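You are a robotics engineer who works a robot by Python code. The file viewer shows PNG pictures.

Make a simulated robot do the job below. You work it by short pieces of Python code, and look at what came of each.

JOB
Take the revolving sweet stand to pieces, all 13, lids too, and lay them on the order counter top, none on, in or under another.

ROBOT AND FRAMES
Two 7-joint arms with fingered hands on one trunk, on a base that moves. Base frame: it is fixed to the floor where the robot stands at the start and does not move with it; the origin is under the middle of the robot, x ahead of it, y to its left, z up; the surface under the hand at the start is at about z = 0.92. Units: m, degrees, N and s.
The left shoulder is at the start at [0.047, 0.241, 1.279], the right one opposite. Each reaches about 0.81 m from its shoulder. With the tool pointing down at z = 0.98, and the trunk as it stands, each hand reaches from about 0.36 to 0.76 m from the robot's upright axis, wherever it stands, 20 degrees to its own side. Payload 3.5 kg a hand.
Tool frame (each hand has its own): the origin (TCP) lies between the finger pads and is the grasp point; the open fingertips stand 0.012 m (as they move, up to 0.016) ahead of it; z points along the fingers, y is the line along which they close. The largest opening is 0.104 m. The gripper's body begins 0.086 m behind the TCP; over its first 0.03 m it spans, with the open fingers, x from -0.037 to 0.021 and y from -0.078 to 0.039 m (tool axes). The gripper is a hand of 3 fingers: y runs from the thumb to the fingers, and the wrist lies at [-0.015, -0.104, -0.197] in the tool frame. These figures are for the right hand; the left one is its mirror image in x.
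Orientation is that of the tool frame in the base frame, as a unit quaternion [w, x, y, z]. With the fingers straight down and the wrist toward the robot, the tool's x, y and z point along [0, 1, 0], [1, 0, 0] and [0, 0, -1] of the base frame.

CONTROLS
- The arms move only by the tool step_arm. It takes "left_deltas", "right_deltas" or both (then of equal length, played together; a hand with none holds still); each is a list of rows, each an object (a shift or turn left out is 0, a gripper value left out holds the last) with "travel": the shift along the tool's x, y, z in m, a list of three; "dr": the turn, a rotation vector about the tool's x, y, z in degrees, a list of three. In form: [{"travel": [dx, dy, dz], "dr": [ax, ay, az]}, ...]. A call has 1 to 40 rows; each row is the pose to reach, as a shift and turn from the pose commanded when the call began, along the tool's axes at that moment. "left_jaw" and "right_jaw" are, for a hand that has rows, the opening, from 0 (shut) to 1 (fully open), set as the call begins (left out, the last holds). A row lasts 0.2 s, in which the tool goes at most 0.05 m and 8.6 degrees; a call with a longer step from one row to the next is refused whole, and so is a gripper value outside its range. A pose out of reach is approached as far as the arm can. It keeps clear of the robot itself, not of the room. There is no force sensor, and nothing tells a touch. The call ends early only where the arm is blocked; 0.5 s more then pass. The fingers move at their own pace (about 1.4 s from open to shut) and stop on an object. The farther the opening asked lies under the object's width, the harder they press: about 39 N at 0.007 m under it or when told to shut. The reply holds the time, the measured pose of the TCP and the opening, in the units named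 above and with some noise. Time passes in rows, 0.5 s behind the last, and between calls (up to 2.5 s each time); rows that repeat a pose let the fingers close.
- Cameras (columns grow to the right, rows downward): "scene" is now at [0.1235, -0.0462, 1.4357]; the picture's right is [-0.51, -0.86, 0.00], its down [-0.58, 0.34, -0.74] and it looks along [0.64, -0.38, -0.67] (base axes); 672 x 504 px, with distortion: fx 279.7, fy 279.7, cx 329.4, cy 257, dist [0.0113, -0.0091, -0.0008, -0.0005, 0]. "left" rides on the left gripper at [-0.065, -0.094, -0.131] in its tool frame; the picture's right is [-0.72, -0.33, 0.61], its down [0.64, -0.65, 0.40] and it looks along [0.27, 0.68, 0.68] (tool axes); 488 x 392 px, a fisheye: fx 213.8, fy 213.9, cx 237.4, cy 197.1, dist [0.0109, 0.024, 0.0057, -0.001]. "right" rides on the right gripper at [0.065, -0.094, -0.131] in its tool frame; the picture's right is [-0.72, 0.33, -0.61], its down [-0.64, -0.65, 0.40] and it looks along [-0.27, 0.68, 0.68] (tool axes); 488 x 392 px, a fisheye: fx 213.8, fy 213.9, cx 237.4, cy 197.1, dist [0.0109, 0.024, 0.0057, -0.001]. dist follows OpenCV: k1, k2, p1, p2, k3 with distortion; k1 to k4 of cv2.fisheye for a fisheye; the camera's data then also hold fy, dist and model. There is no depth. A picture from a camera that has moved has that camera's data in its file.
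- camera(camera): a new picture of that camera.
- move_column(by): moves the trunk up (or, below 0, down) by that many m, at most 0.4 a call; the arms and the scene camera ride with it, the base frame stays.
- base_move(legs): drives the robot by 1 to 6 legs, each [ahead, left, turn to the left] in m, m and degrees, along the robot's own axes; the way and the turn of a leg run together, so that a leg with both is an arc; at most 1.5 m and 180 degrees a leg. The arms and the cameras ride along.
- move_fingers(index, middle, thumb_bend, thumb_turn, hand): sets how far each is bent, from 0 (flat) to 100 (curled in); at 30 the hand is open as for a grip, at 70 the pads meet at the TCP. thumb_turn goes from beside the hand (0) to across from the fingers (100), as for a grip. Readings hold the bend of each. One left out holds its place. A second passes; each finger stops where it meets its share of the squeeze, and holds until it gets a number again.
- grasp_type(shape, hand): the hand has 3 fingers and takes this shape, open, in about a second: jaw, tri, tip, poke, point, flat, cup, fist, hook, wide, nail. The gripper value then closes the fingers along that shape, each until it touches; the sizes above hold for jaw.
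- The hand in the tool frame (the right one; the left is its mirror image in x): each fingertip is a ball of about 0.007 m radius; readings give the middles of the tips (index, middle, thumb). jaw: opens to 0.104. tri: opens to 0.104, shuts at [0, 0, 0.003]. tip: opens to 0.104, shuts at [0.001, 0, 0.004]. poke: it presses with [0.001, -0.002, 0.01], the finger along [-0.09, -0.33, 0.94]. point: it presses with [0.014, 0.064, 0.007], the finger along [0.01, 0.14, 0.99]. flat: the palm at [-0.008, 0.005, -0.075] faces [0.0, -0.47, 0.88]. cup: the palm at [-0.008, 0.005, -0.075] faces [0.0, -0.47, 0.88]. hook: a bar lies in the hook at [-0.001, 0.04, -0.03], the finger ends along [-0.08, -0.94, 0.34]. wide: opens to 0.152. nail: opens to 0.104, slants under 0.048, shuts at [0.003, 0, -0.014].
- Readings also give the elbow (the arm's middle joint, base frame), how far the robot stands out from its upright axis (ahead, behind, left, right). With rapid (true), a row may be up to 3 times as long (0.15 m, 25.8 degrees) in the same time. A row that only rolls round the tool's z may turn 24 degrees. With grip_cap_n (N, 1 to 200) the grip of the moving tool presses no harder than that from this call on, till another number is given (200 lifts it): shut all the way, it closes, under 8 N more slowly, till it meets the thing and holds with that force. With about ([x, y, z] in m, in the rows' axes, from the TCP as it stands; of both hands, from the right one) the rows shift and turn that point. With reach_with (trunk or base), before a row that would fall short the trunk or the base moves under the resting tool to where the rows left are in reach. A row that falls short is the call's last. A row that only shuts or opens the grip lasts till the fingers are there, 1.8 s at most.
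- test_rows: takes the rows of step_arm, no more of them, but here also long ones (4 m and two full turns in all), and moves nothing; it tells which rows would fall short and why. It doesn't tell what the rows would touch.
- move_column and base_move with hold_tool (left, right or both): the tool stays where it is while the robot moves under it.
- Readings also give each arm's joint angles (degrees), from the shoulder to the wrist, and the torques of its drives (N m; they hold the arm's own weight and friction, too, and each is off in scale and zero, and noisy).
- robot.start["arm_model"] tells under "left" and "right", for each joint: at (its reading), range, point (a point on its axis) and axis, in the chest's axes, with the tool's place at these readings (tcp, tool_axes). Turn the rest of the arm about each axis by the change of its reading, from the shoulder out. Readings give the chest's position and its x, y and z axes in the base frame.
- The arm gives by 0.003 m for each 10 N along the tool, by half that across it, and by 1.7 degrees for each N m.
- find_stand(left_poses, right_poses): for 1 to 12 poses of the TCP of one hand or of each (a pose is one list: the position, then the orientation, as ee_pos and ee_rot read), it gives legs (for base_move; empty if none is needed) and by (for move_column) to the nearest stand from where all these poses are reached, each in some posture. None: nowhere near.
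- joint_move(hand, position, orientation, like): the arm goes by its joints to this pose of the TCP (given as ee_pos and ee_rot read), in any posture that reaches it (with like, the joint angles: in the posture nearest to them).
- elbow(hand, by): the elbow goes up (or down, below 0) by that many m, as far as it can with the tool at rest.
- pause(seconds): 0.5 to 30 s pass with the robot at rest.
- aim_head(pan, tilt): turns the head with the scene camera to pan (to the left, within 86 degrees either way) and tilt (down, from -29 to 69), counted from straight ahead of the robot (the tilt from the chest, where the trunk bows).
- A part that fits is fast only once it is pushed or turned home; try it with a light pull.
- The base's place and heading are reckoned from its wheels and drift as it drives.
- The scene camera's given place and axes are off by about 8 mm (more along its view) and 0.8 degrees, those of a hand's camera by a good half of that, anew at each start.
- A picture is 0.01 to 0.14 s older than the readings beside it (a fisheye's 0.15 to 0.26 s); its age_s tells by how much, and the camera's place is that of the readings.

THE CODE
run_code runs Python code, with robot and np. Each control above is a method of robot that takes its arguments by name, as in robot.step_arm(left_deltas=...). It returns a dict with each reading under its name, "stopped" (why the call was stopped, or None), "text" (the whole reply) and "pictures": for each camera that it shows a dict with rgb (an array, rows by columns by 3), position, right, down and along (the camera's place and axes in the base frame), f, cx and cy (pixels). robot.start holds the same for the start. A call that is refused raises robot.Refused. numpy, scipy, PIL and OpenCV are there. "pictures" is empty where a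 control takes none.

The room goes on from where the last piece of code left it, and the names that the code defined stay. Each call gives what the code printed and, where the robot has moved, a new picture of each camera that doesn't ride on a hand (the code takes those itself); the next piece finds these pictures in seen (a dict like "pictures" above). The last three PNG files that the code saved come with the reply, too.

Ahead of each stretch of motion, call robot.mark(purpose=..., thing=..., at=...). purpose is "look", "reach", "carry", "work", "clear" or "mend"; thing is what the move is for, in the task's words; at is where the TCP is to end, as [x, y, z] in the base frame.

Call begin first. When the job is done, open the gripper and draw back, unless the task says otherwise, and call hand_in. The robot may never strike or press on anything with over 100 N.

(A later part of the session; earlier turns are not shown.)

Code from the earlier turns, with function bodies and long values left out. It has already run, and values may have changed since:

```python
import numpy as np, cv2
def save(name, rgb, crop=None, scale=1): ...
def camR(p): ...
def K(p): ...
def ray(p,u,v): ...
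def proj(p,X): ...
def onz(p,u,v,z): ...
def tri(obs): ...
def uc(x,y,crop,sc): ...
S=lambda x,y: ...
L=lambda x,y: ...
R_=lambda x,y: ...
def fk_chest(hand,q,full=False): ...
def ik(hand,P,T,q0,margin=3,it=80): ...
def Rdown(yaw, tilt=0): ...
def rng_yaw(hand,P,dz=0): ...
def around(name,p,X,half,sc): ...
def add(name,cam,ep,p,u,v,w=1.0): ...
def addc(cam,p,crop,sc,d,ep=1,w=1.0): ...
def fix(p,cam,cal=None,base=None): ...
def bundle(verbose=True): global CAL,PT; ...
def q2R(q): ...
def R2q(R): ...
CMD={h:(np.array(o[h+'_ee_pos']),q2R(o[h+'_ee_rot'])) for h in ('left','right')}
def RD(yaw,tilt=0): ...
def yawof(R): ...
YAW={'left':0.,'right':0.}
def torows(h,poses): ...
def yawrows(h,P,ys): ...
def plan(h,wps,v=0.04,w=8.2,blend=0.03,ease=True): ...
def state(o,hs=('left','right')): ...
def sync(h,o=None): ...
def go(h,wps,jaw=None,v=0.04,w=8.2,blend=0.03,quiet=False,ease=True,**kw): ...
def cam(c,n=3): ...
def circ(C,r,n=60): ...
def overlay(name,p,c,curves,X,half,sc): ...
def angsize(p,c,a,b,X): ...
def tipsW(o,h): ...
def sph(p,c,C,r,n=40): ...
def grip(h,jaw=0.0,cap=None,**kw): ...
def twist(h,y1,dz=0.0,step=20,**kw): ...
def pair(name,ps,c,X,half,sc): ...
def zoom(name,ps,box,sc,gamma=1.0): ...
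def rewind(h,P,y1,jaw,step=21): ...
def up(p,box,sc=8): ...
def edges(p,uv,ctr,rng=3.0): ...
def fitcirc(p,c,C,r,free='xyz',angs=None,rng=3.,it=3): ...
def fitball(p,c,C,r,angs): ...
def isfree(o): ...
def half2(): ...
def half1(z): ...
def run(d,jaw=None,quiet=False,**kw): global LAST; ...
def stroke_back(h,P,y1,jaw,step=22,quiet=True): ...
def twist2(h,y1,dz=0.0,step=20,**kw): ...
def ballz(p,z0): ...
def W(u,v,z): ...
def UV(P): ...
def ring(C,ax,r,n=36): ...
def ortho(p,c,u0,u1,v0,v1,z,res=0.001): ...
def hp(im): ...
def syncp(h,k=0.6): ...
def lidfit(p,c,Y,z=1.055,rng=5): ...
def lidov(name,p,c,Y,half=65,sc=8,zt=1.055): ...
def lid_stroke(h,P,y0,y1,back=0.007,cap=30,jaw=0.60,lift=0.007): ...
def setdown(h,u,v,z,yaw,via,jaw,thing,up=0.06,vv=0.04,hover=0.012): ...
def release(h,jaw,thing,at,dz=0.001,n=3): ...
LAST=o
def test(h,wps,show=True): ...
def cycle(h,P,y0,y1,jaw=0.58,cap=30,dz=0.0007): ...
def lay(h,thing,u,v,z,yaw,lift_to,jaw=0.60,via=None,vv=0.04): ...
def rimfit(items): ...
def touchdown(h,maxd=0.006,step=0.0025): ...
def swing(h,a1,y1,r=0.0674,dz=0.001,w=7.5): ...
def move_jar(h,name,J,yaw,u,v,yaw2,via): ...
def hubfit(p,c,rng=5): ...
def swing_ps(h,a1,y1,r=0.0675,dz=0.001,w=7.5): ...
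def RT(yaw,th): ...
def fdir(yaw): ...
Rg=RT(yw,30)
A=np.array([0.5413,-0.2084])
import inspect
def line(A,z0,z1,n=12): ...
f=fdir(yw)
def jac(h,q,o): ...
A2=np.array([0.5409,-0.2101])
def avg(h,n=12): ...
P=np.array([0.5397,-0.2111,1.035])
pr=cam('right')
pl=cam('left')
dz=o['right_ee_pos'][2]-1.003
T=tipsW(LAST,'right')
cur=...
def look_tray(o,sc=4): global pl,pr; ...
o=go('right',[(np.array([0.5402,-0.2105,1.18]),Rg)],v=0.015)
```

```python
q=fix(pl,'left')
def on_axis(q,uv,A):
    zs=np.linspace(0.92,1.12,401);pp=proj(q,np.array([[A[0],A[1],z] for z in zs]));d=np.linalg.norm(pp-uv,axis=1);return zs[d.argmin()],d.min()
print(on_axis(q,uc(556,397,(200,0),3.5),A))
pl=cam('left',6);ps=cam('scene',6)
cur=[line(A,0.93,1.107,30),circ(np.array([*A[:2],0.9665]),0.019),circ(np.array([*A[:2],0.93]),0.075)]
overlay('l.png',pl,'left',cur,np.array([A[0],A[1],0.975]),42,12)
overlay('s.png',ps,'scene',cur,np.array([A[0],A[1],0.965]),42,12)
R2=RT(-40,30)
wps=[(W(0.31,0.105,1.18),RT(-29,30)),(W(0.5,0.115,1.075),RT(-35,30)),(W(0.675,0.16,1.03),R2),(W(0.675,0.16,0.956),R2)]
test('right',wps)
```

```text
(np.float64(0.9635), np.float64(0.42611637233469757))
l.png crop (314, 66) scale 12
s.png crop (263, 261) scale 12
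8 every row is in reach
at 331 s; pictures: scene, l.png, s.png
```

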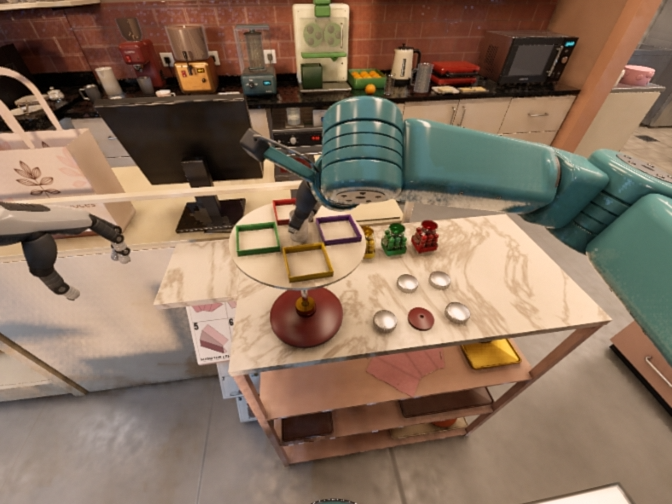

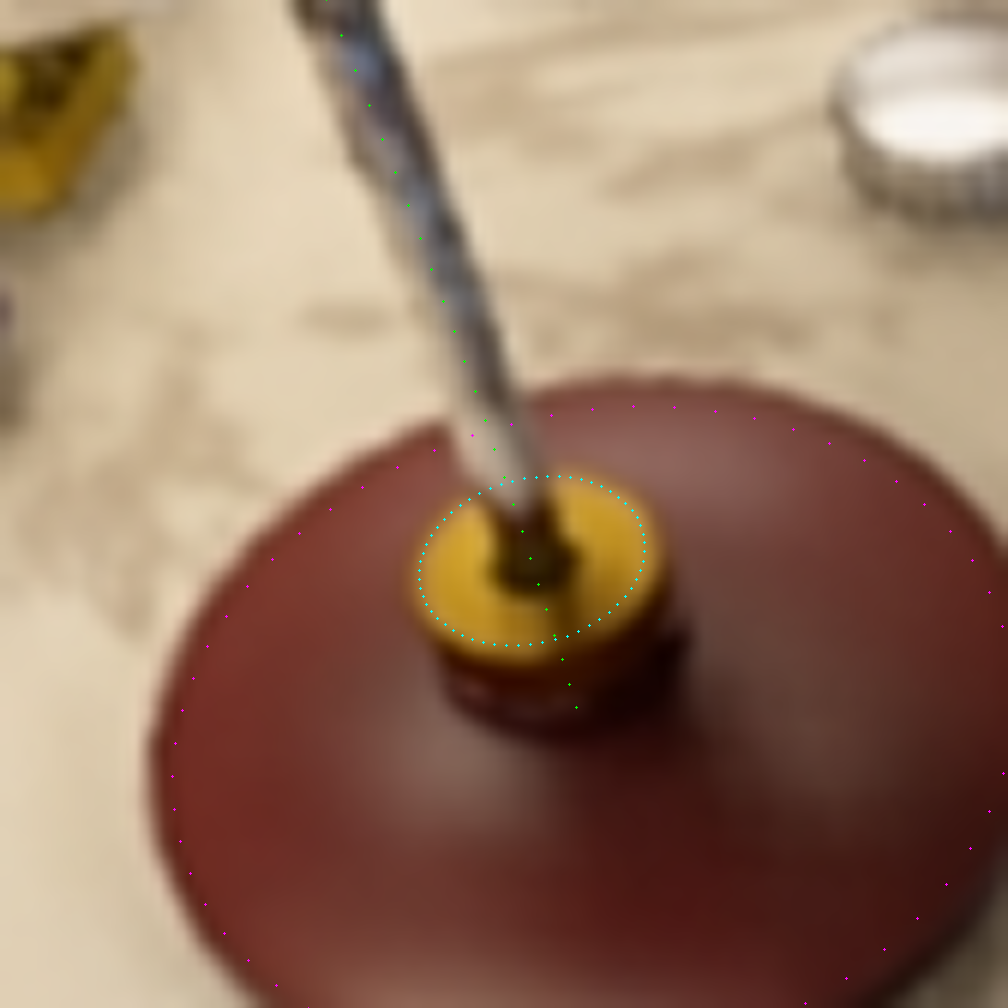

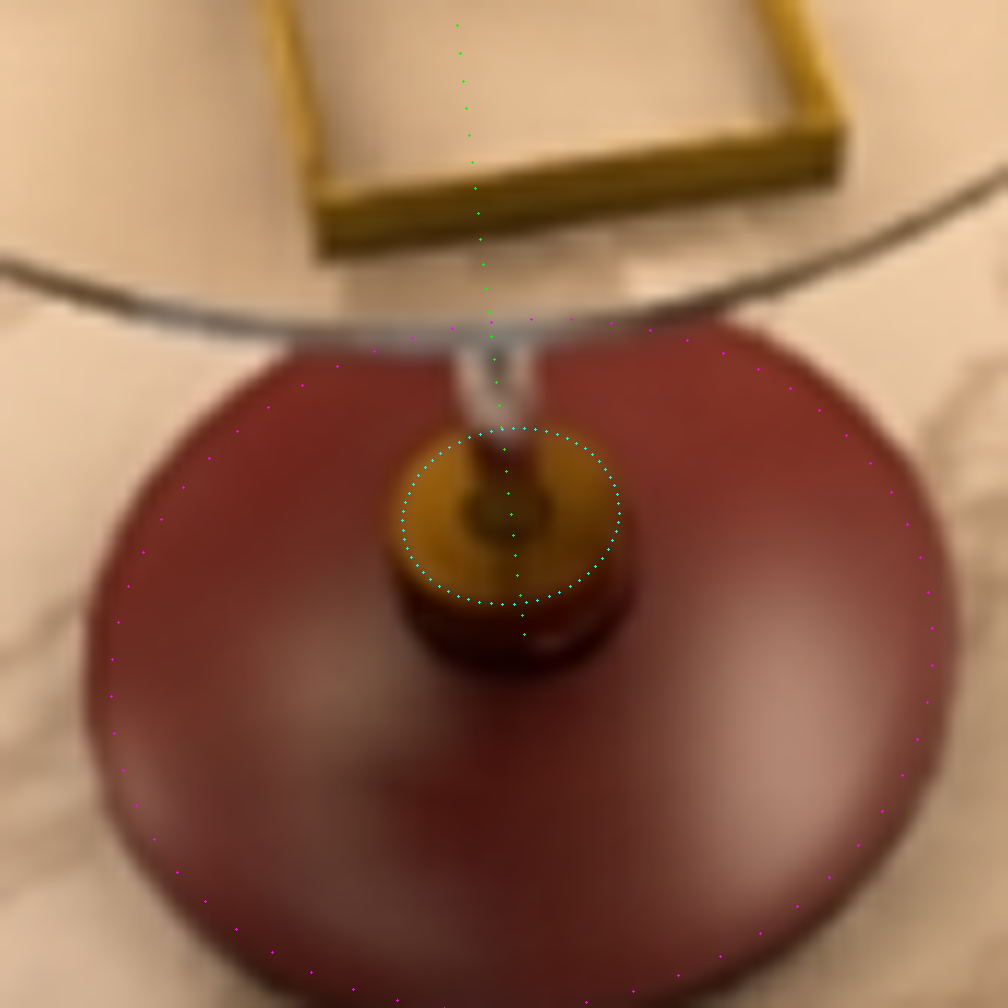

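```python
robot.mark(purpose='carry',thing='tray',at=[float(x) for x in W(0.675,0.16,0.958)])
wps=[(W(0.31,0.105,1.18),RT(-29,30)),(W(0.5,0.115,1.075),RT(-35,30)),(W(0.675,0.16,1.03),R2),(W(0.675,0.16,0.975),R2)]
o=go('right',wps,v=0.028,blend=0.03)
look_tray(o)
```

```text
t 336.3 rows 23
right pos [ 0.4857 -0.7236  0.9735] yaw -39.8 err mm [ 0.9  1.3 -1.5] rot err [-0.2  0.   0.2] w 0.0236 bend [61.0, 61.0, 61.0, 100.0] 
   q [64.4, 76.8, -82.8, 80.9, 66.8, -23.2, 69.4] tau [10.23, 5.78, 7.12, -0.21, -0.1, 1.01, 0.22] 
   tips [[0.0046, 0.0182, 0.0039], [-0.0111, 0.0187, 0.0037], [0.0009, -0.0192, 0.0027]]
{"right joints allow a turn about the tool's z of": [100.0, 0.0]}
r.png crop (110, 94) scale 4
at 336 s; pictures: scene, r.png, l.png
```

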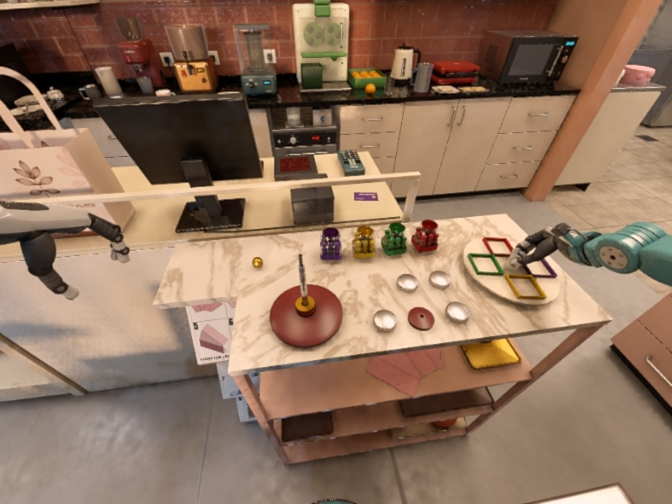

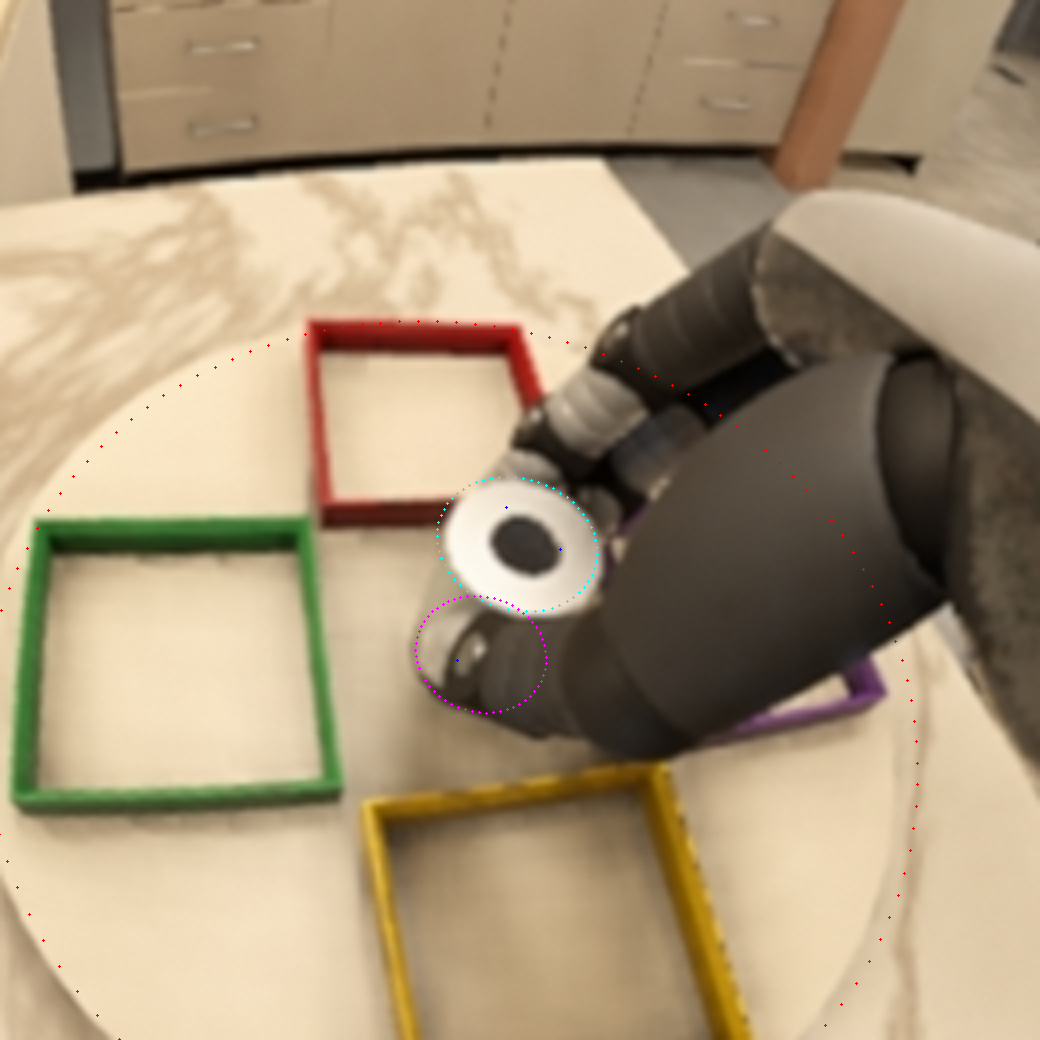

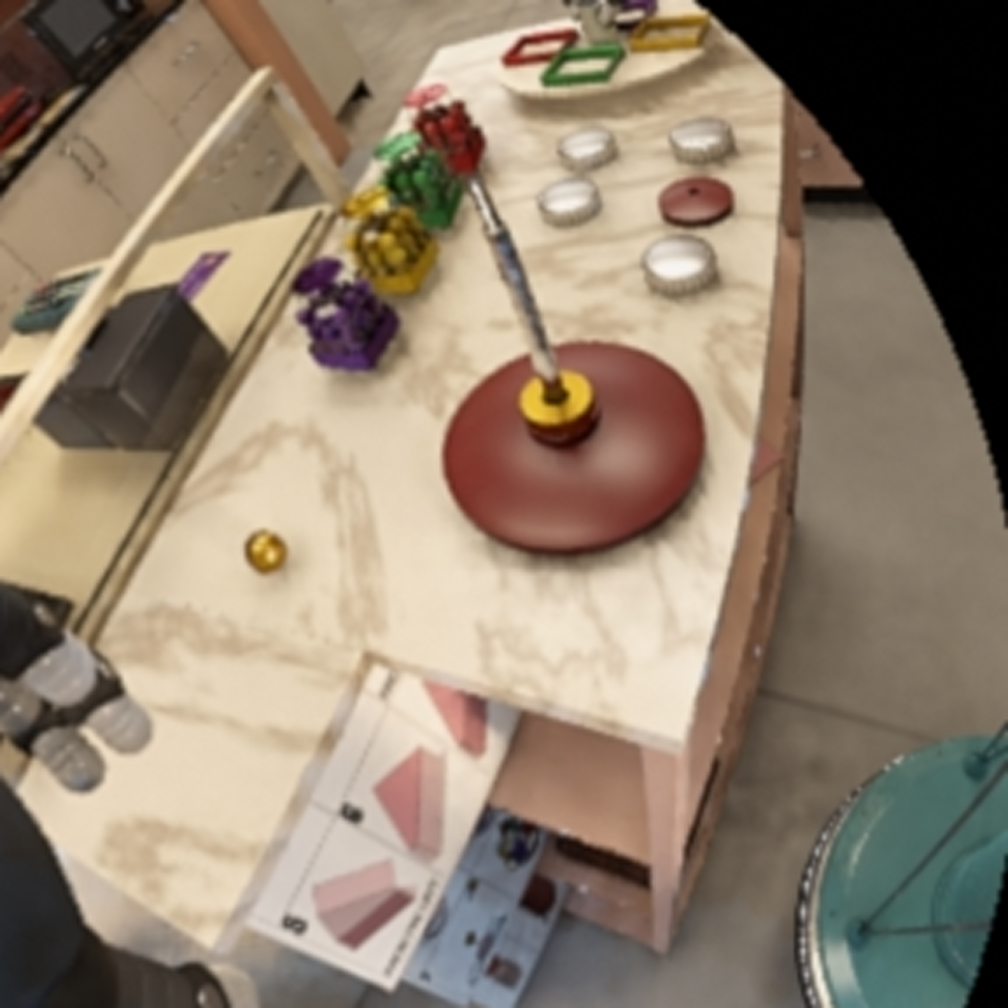

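```python
o=go('right',[(W(0.671,0.161,0.9585),R2)],v=0.007)
e=o['right_ee_pos'][2]-CMD['right'][0][2]
if e<0.0018:
    o=go('right',[(W(0.671,0.161,0.9555),R2)],v=0.004,ease=False)
look_tray(o)
pl=cam('left',6);ps=cam('scene',8)
around('s.png',fix(ps,'scene'),np.array([A[0],A[1],0.965]),30,16)
around('l.png',fix(pl,'left'),np.array([A[0],A[1],0.965]),30,16)
```

```text
t 337.3 rows 4
right pos [ 0.487  -0.7219  0.9586] yaw -39.9 err mm [ 0.3 -0.7  0.1] rot err [-0.3  0.1  0.1] w 0.0234 bend [62.0, 62.0, 61.0, 100.0] 
   q [62.8, 75.1, -82.9, 79.3, 64.5, -21.6, 71.4] tau [9.11, 5.57, 6.24, -0.41, -0.09, 0.93, 0.23] 
   tips [[0.0046, 0.0182, 0.0039], [-0.0111, 0.0187, 0.0037], [0.0009, -0.0192, 0.0027]]
{"right joints allow a turn about the tool's z of": [100.0, 0.0]}
t 337.7 rows 1
right pos [ 0.4869 -0.7208  0.9596] yaw -39.7 err mm [0.2 0.4 4.1] rot err [-0.2 -0.1  0.3] w 0.0233 bend [62.0, 62.0, 61.0, 100.0] 
   q [62.5, 75.1, -82.8, 79.1, 64.3, -21.1, 71.7] tau [6.79, 5.21, 3.5, 0.13, -0.02, 0.16, 0.1] 
   tips [[0.0061, 0.0176, 0.0038], [-0.0111, 0.0187, 0.0037], [0.0009, -0.0192, 0.0027]]
{"right joints allow a turn about the tool's z of": [100.0, 0.0]}
r.png crop (111, 96) scale 4
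s.png crop (275, 273) scale 16
l.png crop (327, 82) scale 16
at 338 s; pictures: scene, r.png, s.png, l.png
```

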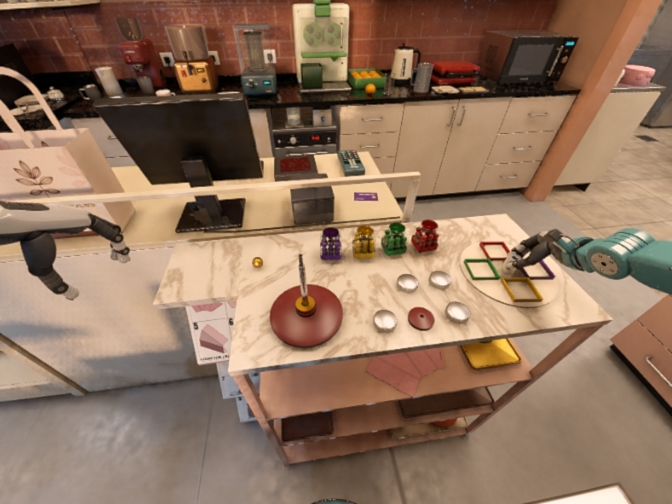

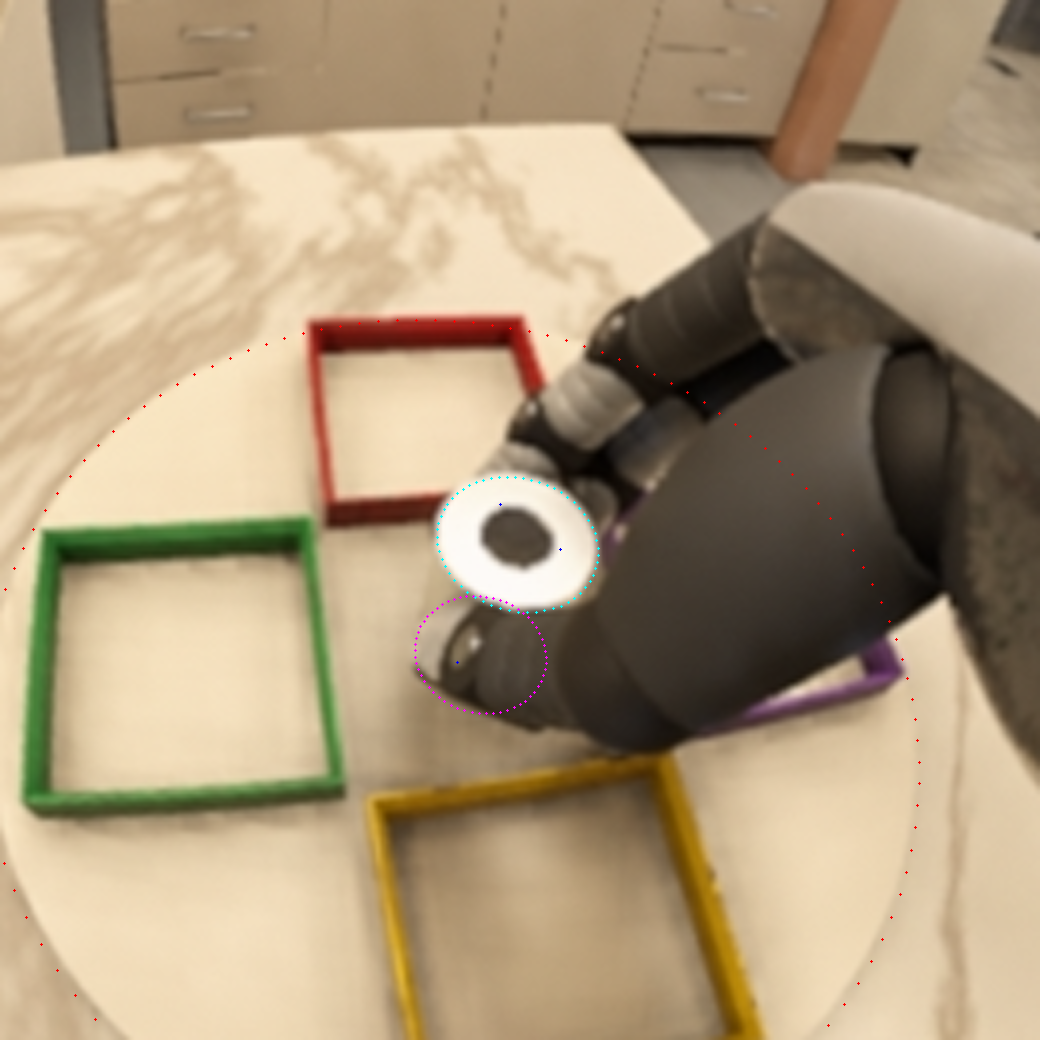

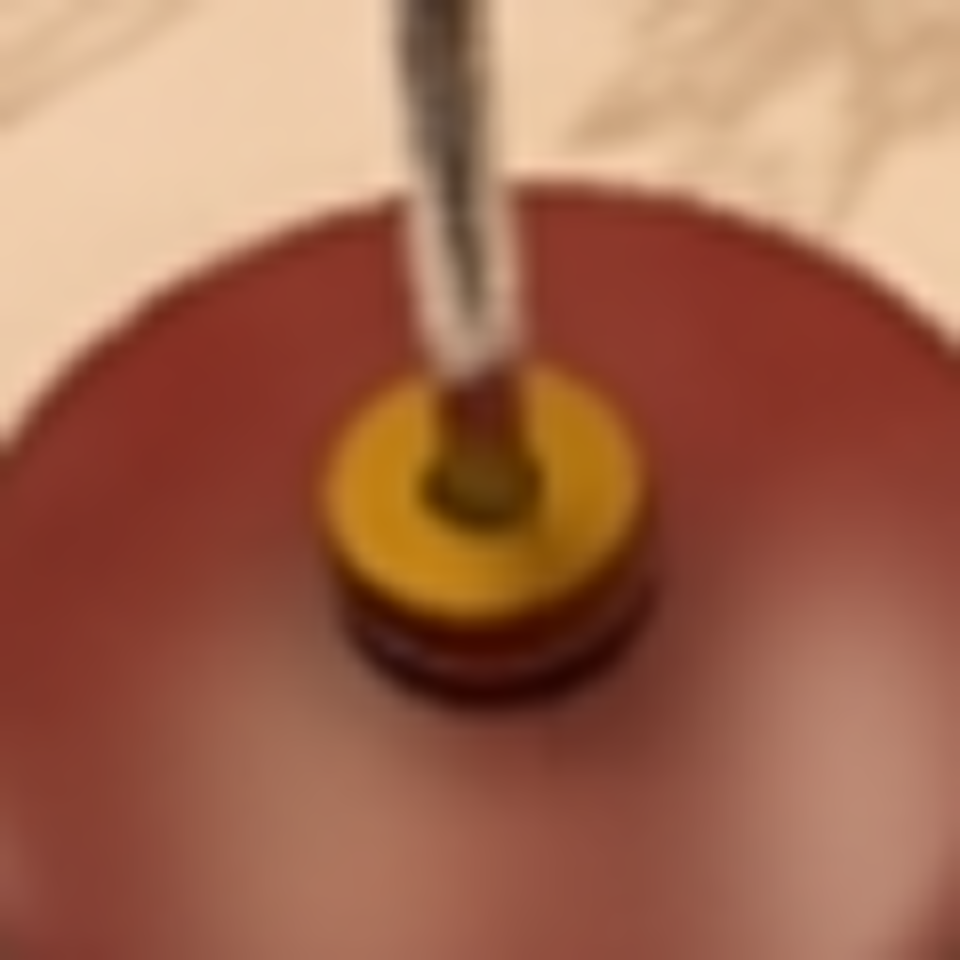

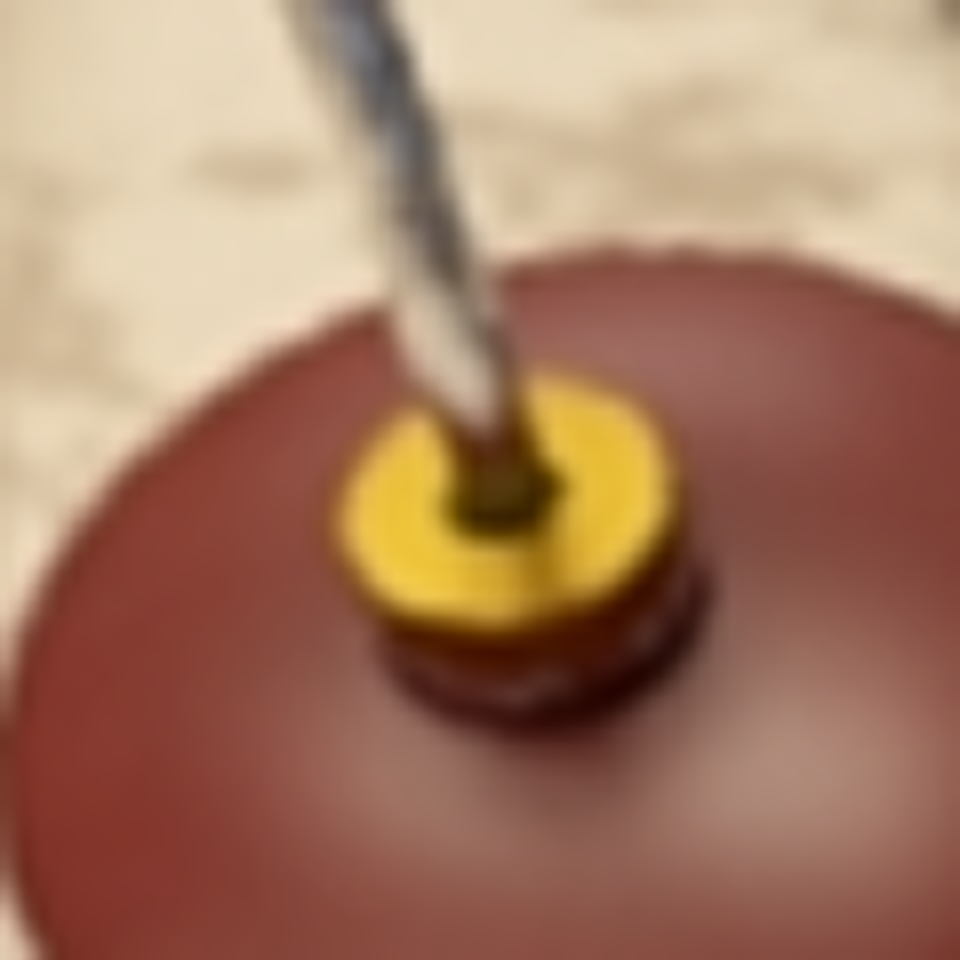

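```python
o=release('right',0.48,'tray',W(0.66,0.15,1.03),dz=0.003)
print(o['right_width'])
o=go('right',[(W(0.671,0.161,1.01),R2)],v=0.03,quiet=True)
Rw=RT(-25,28)
A3=np.array([A2[0],A2[1],0.0])
pre=A3-0.07*f+[0,0,0.995]
robot.mark(purpose='reach',thing='washer',at=[float(A2[0]),float(A2[1]),0.964])
o=go('right',[(W(0.58,0.12,1.04),RT(-37,30)),(W(0.35,0.08,1.03),RT(-29,29)),(pre,Rw)],v=0.042,jaw=0.9)
o=robot.grasp_type(shape='tip',hand='right');LAST=o
print(o['right_fingertips'],o['right_bend'],o['right_width'])
pr=cam('right',5);pl=cam('left',3)
save('r0.png',pr['rgb'],(0,0,488,392),2)
cur=[line(A2,0.966,1.107,20),circ(np.array([*A2,0.966]),0.0215),circ(np.array([*A2,0.956]),0.0215),circ(np.array([*A2,0.946]),0.0215)]
overlay('r.png',pr,'right',cur,np.array([*A2,0.962]),36,14)
save('l.png',pl['rgb'],(250,0,488,200),4)
```

```text
0.0421
t 343.6 rows 13
right pos [ 0.4995 -0.2646  0.9953] yaw -25.0 err mm [1.2 1.  0.3] rot err [ 0.1 -0.2 -0. ] w 0.0944 bend [33.0, 34.0, 33.0, 98.0] 
   q [63.7, 36.3, -84.8, 124.0, 18.0, -84.0, 122.0] tau [10.21, 1.44, 4.9, 2.71, -0.68, 0.24, 0.05] 
   tips [[0.0052, 0.0541, 0.0036], [-0.0113, 0.0543, 0.0042], [0.0002, -0.0536, 0.0031]]
{"right joints allow a turn about the tool's z of": [70.0, -360.0]}
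[[0.0, 0.0585, 0.0013], [-0.0091, -0.0032, -0.0423], [-0.0004, -0.0584, 0.0019]] [31.0, 90.0, 30.0, 97.0] 0.0969
r.png crop (126, 193) scale 14
at 345 s; pictures: scene, r0.png, r.png, l.png
```

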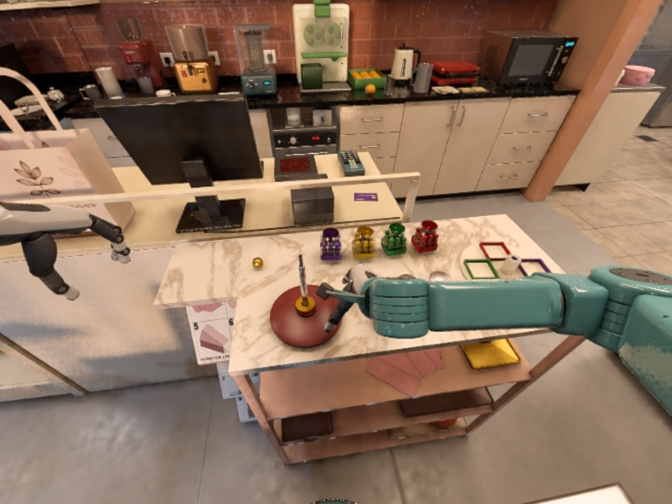

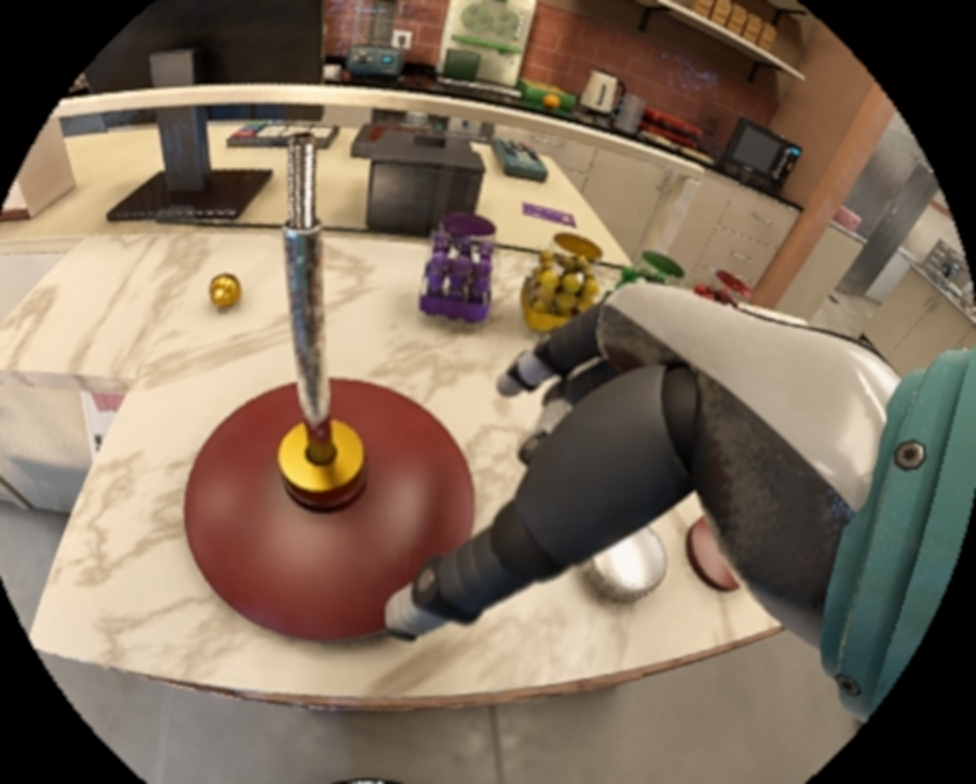

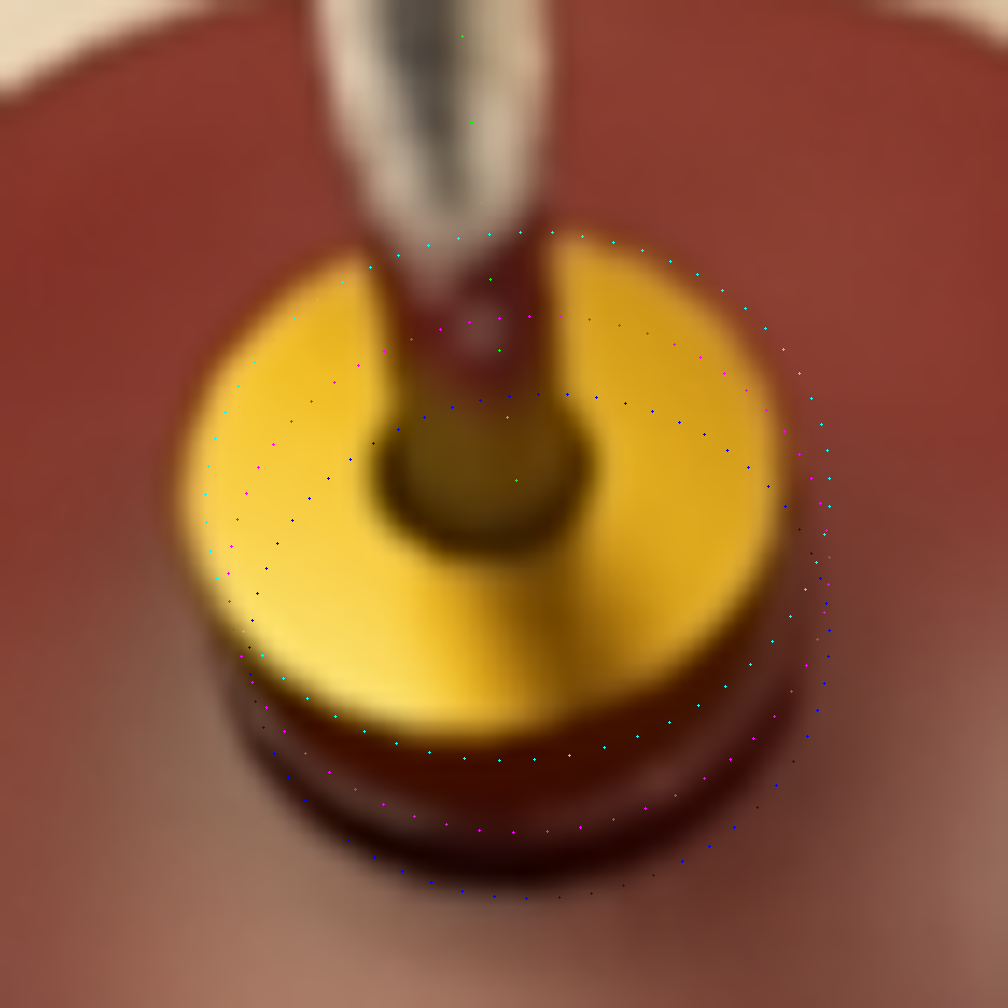

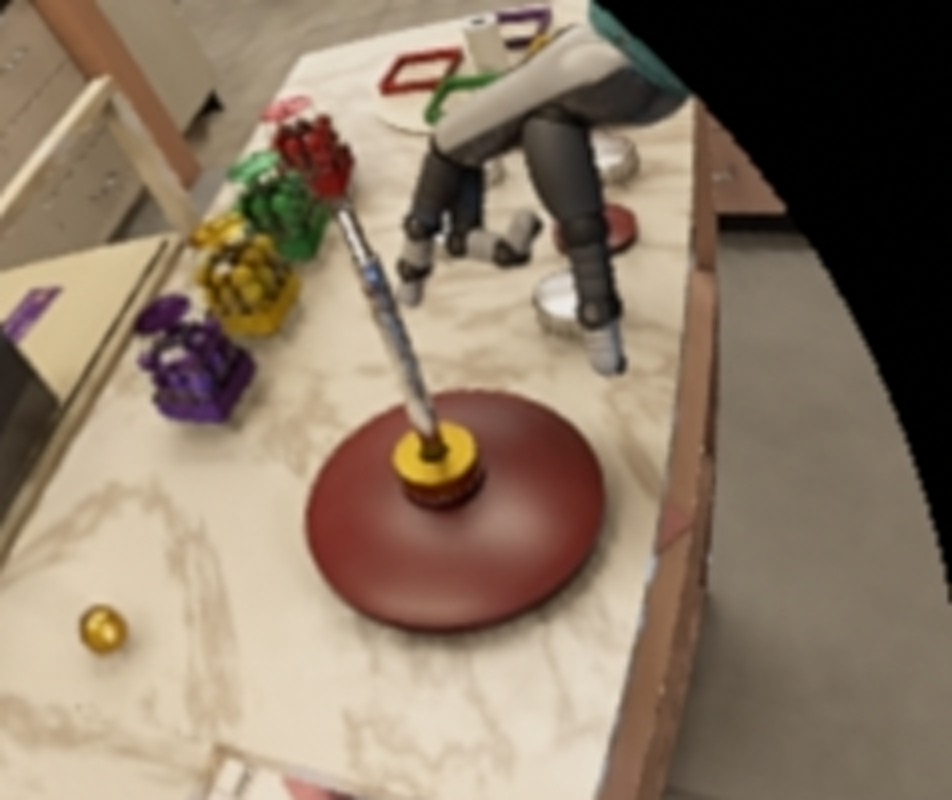

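```python
q=fix(pr,'right');X=np.ravel(onz(q,*uc(484,484,(126,193),14),0.966));print(X,UV(X))
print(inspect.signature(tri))
Aw=(X[:2]*0.6+A2*0.4);print(Aw)
Pw=np.array([*Aw,0.9655])-0.0014*f
o=go('right',[(Pw-0.02*f+[0,0,0.006],Rw),(Pw-[0.0005,0.001,0],Rw)],v=0.018,jaw=0.58)
pr=cam('right',5);pl=cam('left',5)
T=tipsW(o,'right');print(T.round(4))
cur=[line(Aw,0.966,1.107,20),circ(np.array([*Aw,0.966]),0.021),circ(np.array([*Aw,0.956]),0.021),sph(pr,'right',T[0],0.007),sph(pr,'right',T[2],0.007)]
overlay('r.png',pr,'right',cur,np.array([*Aw,0.964]),60,8)
cur[3:]=[sph(pl,'left',T[0],0.007),sph(pl,'left',T[2],0.007)]
overlay('l.png',pl,'left',cur,np.array([*Aw,0.98]),42,12)
save('r0.png',pr['rgb'],(0,0,488,392),2)
```

```text
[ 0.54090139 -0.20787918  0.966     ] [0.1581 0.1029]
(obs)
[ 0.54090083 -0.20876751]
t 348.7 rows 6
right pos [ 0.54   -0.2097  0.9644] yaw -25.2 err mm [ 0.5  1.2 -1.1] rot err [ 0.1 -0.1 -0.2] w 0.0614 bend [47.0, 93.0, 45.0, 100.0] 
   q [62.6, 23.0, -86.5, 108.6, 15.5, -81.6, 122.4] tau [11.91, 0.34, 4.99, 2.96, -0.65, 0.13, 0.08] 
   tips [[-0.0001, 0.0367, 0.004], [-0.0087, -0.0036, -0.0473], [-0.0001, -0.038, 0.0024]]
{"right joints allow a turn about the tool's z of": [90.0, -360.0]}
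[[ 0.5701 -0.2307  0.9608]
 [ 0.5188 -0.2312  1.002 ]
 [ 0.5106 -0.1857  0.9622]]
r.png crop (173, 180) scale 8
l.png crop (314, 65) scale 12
at 349 s; pictures: scene, r.png, l.png, r0.png
```

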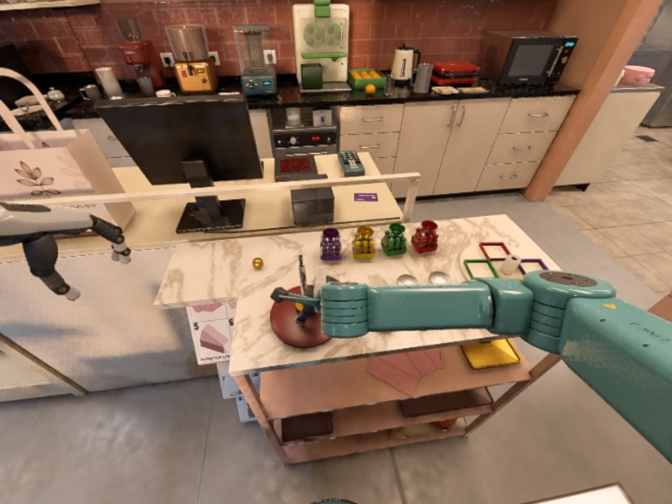

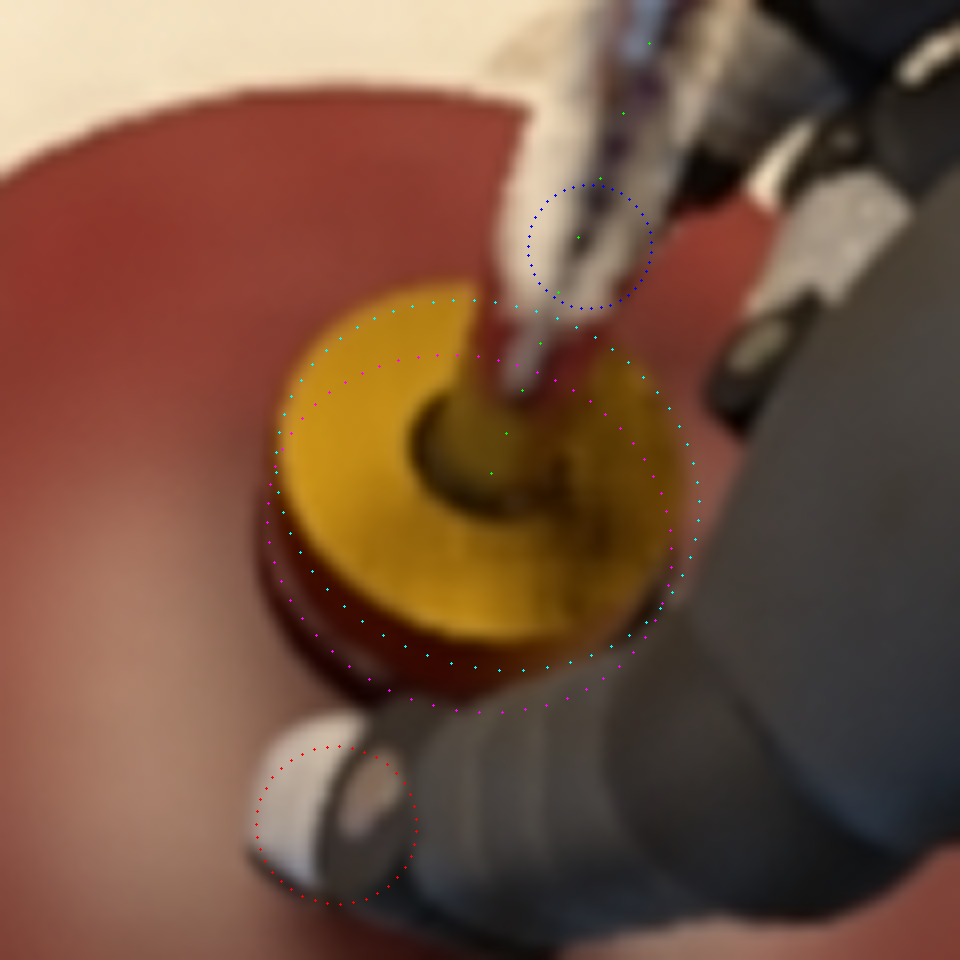

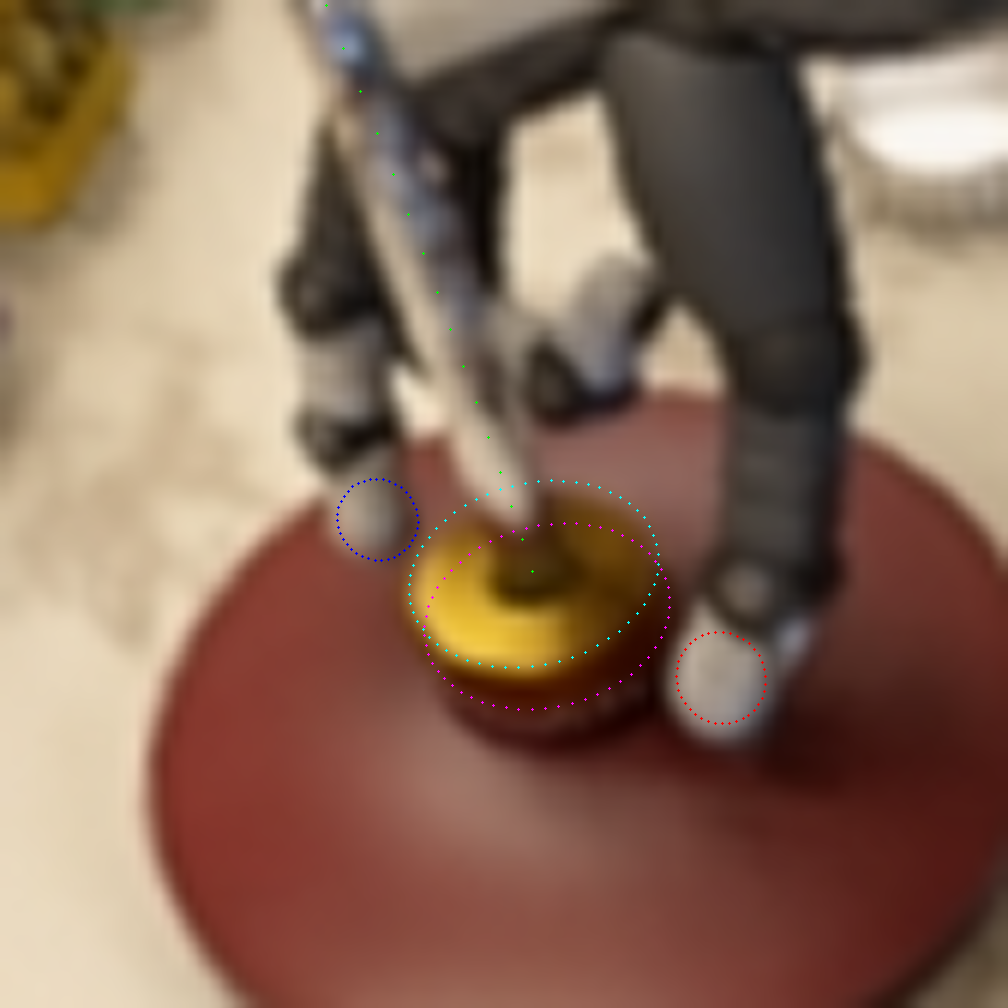

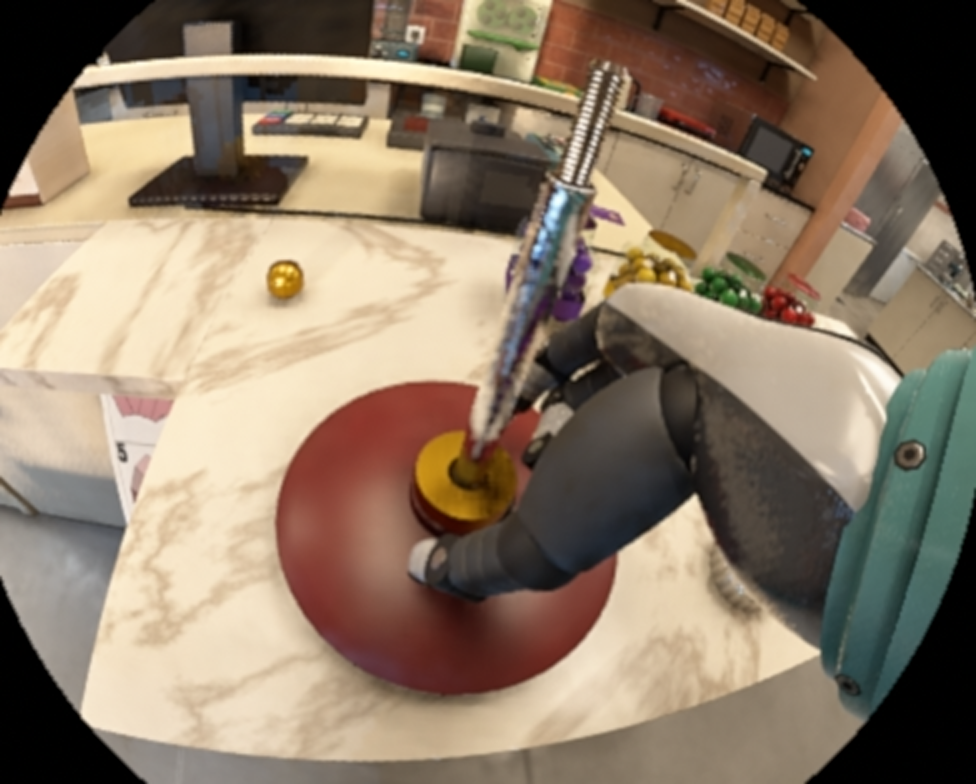

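```python
P=CMD['right'][0]+[0.0003,0.0002,0.001]
o=run({'right':([(P,Rw)]*3,YAW['right'])},{'right':0.33},grip_cap_n=15)
robot.mark(purpose='carry',thing='washer',at=[float(x) for x in W(0.315,0.16,0.932)])
o=go('right',[(P+[0,0,0.025],Rw)],v=0.01)
def look_w(o):
    global pr,pl
    pr=cam('right',4);pl=cam('left',4);T=tipsW(o,'right');C=(T[0]+T[2])/2;print(C.round(4))
    cur=[line(Aw,0.966,1.107,20),circ(C+[0,0,0.004],0.021),circ(C-[0,0,0.006],0.021)]
    overlay('r.png',pr,'right',cur,C,70,7)
    overlay('l.png',pl,'left',cur,C,60,8)
look_w(o)
```

```text
t 350.5 rows 3
right pos [ 0.5399 -0.2093  0.9666] yaw -25.1 err mm [0.1 1.4 0.1] rot err [ 0.1 -0.1 -0.1] w 0.034 bend [57.0, 99.0, 56.0, 100.0] 
   q [62.7, 22.9, -86.4, 108.6, 15.6, -81.7, 122.3] tau [12.24, -0.24, 5.36, 2.61, -0.79, 0.21, 0.11] 
   tips [[-0.0001, 0.0237, 0.0042], [-0.0092, -0.0031, -0.0564], [0.0001, -0.0262, 0.0032]]
{"right joints allow a turn about the tool's z of": [90.0, -360.0]}
t 351.8 rows 4
right pos [ 0.5403 -0.2095  0.9925] yaw -25.1 err mm [0.5 1.2 1. ] rot err [ 0.1 -0.1 -0.1] w 0.0321 bend [56.0, 96.0, 56.0, 100.0] 
   q [64.5, 23.1, -84.0, 111.2, 18.4, -84.8, 120.7] tau [12.89, -0.98, 5.06, 2.24, -0.85, 0.3, 0.14] 
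   tips [[-0.0002, 0.0234, 0.004], [-0.0092, -0.0038, -0.0508], [-0.0003, -0.0276, 0.0027]]
{"right joints allow a turn about the tool's z of": [80.0, -360.0]}
[ 0.5395 -0.2071  0.9894]
r.png crop (162, 173) scale 7
l.png crop (295, 43) scale 8
at 352 s; pictures: scene, r.png, l.png
```

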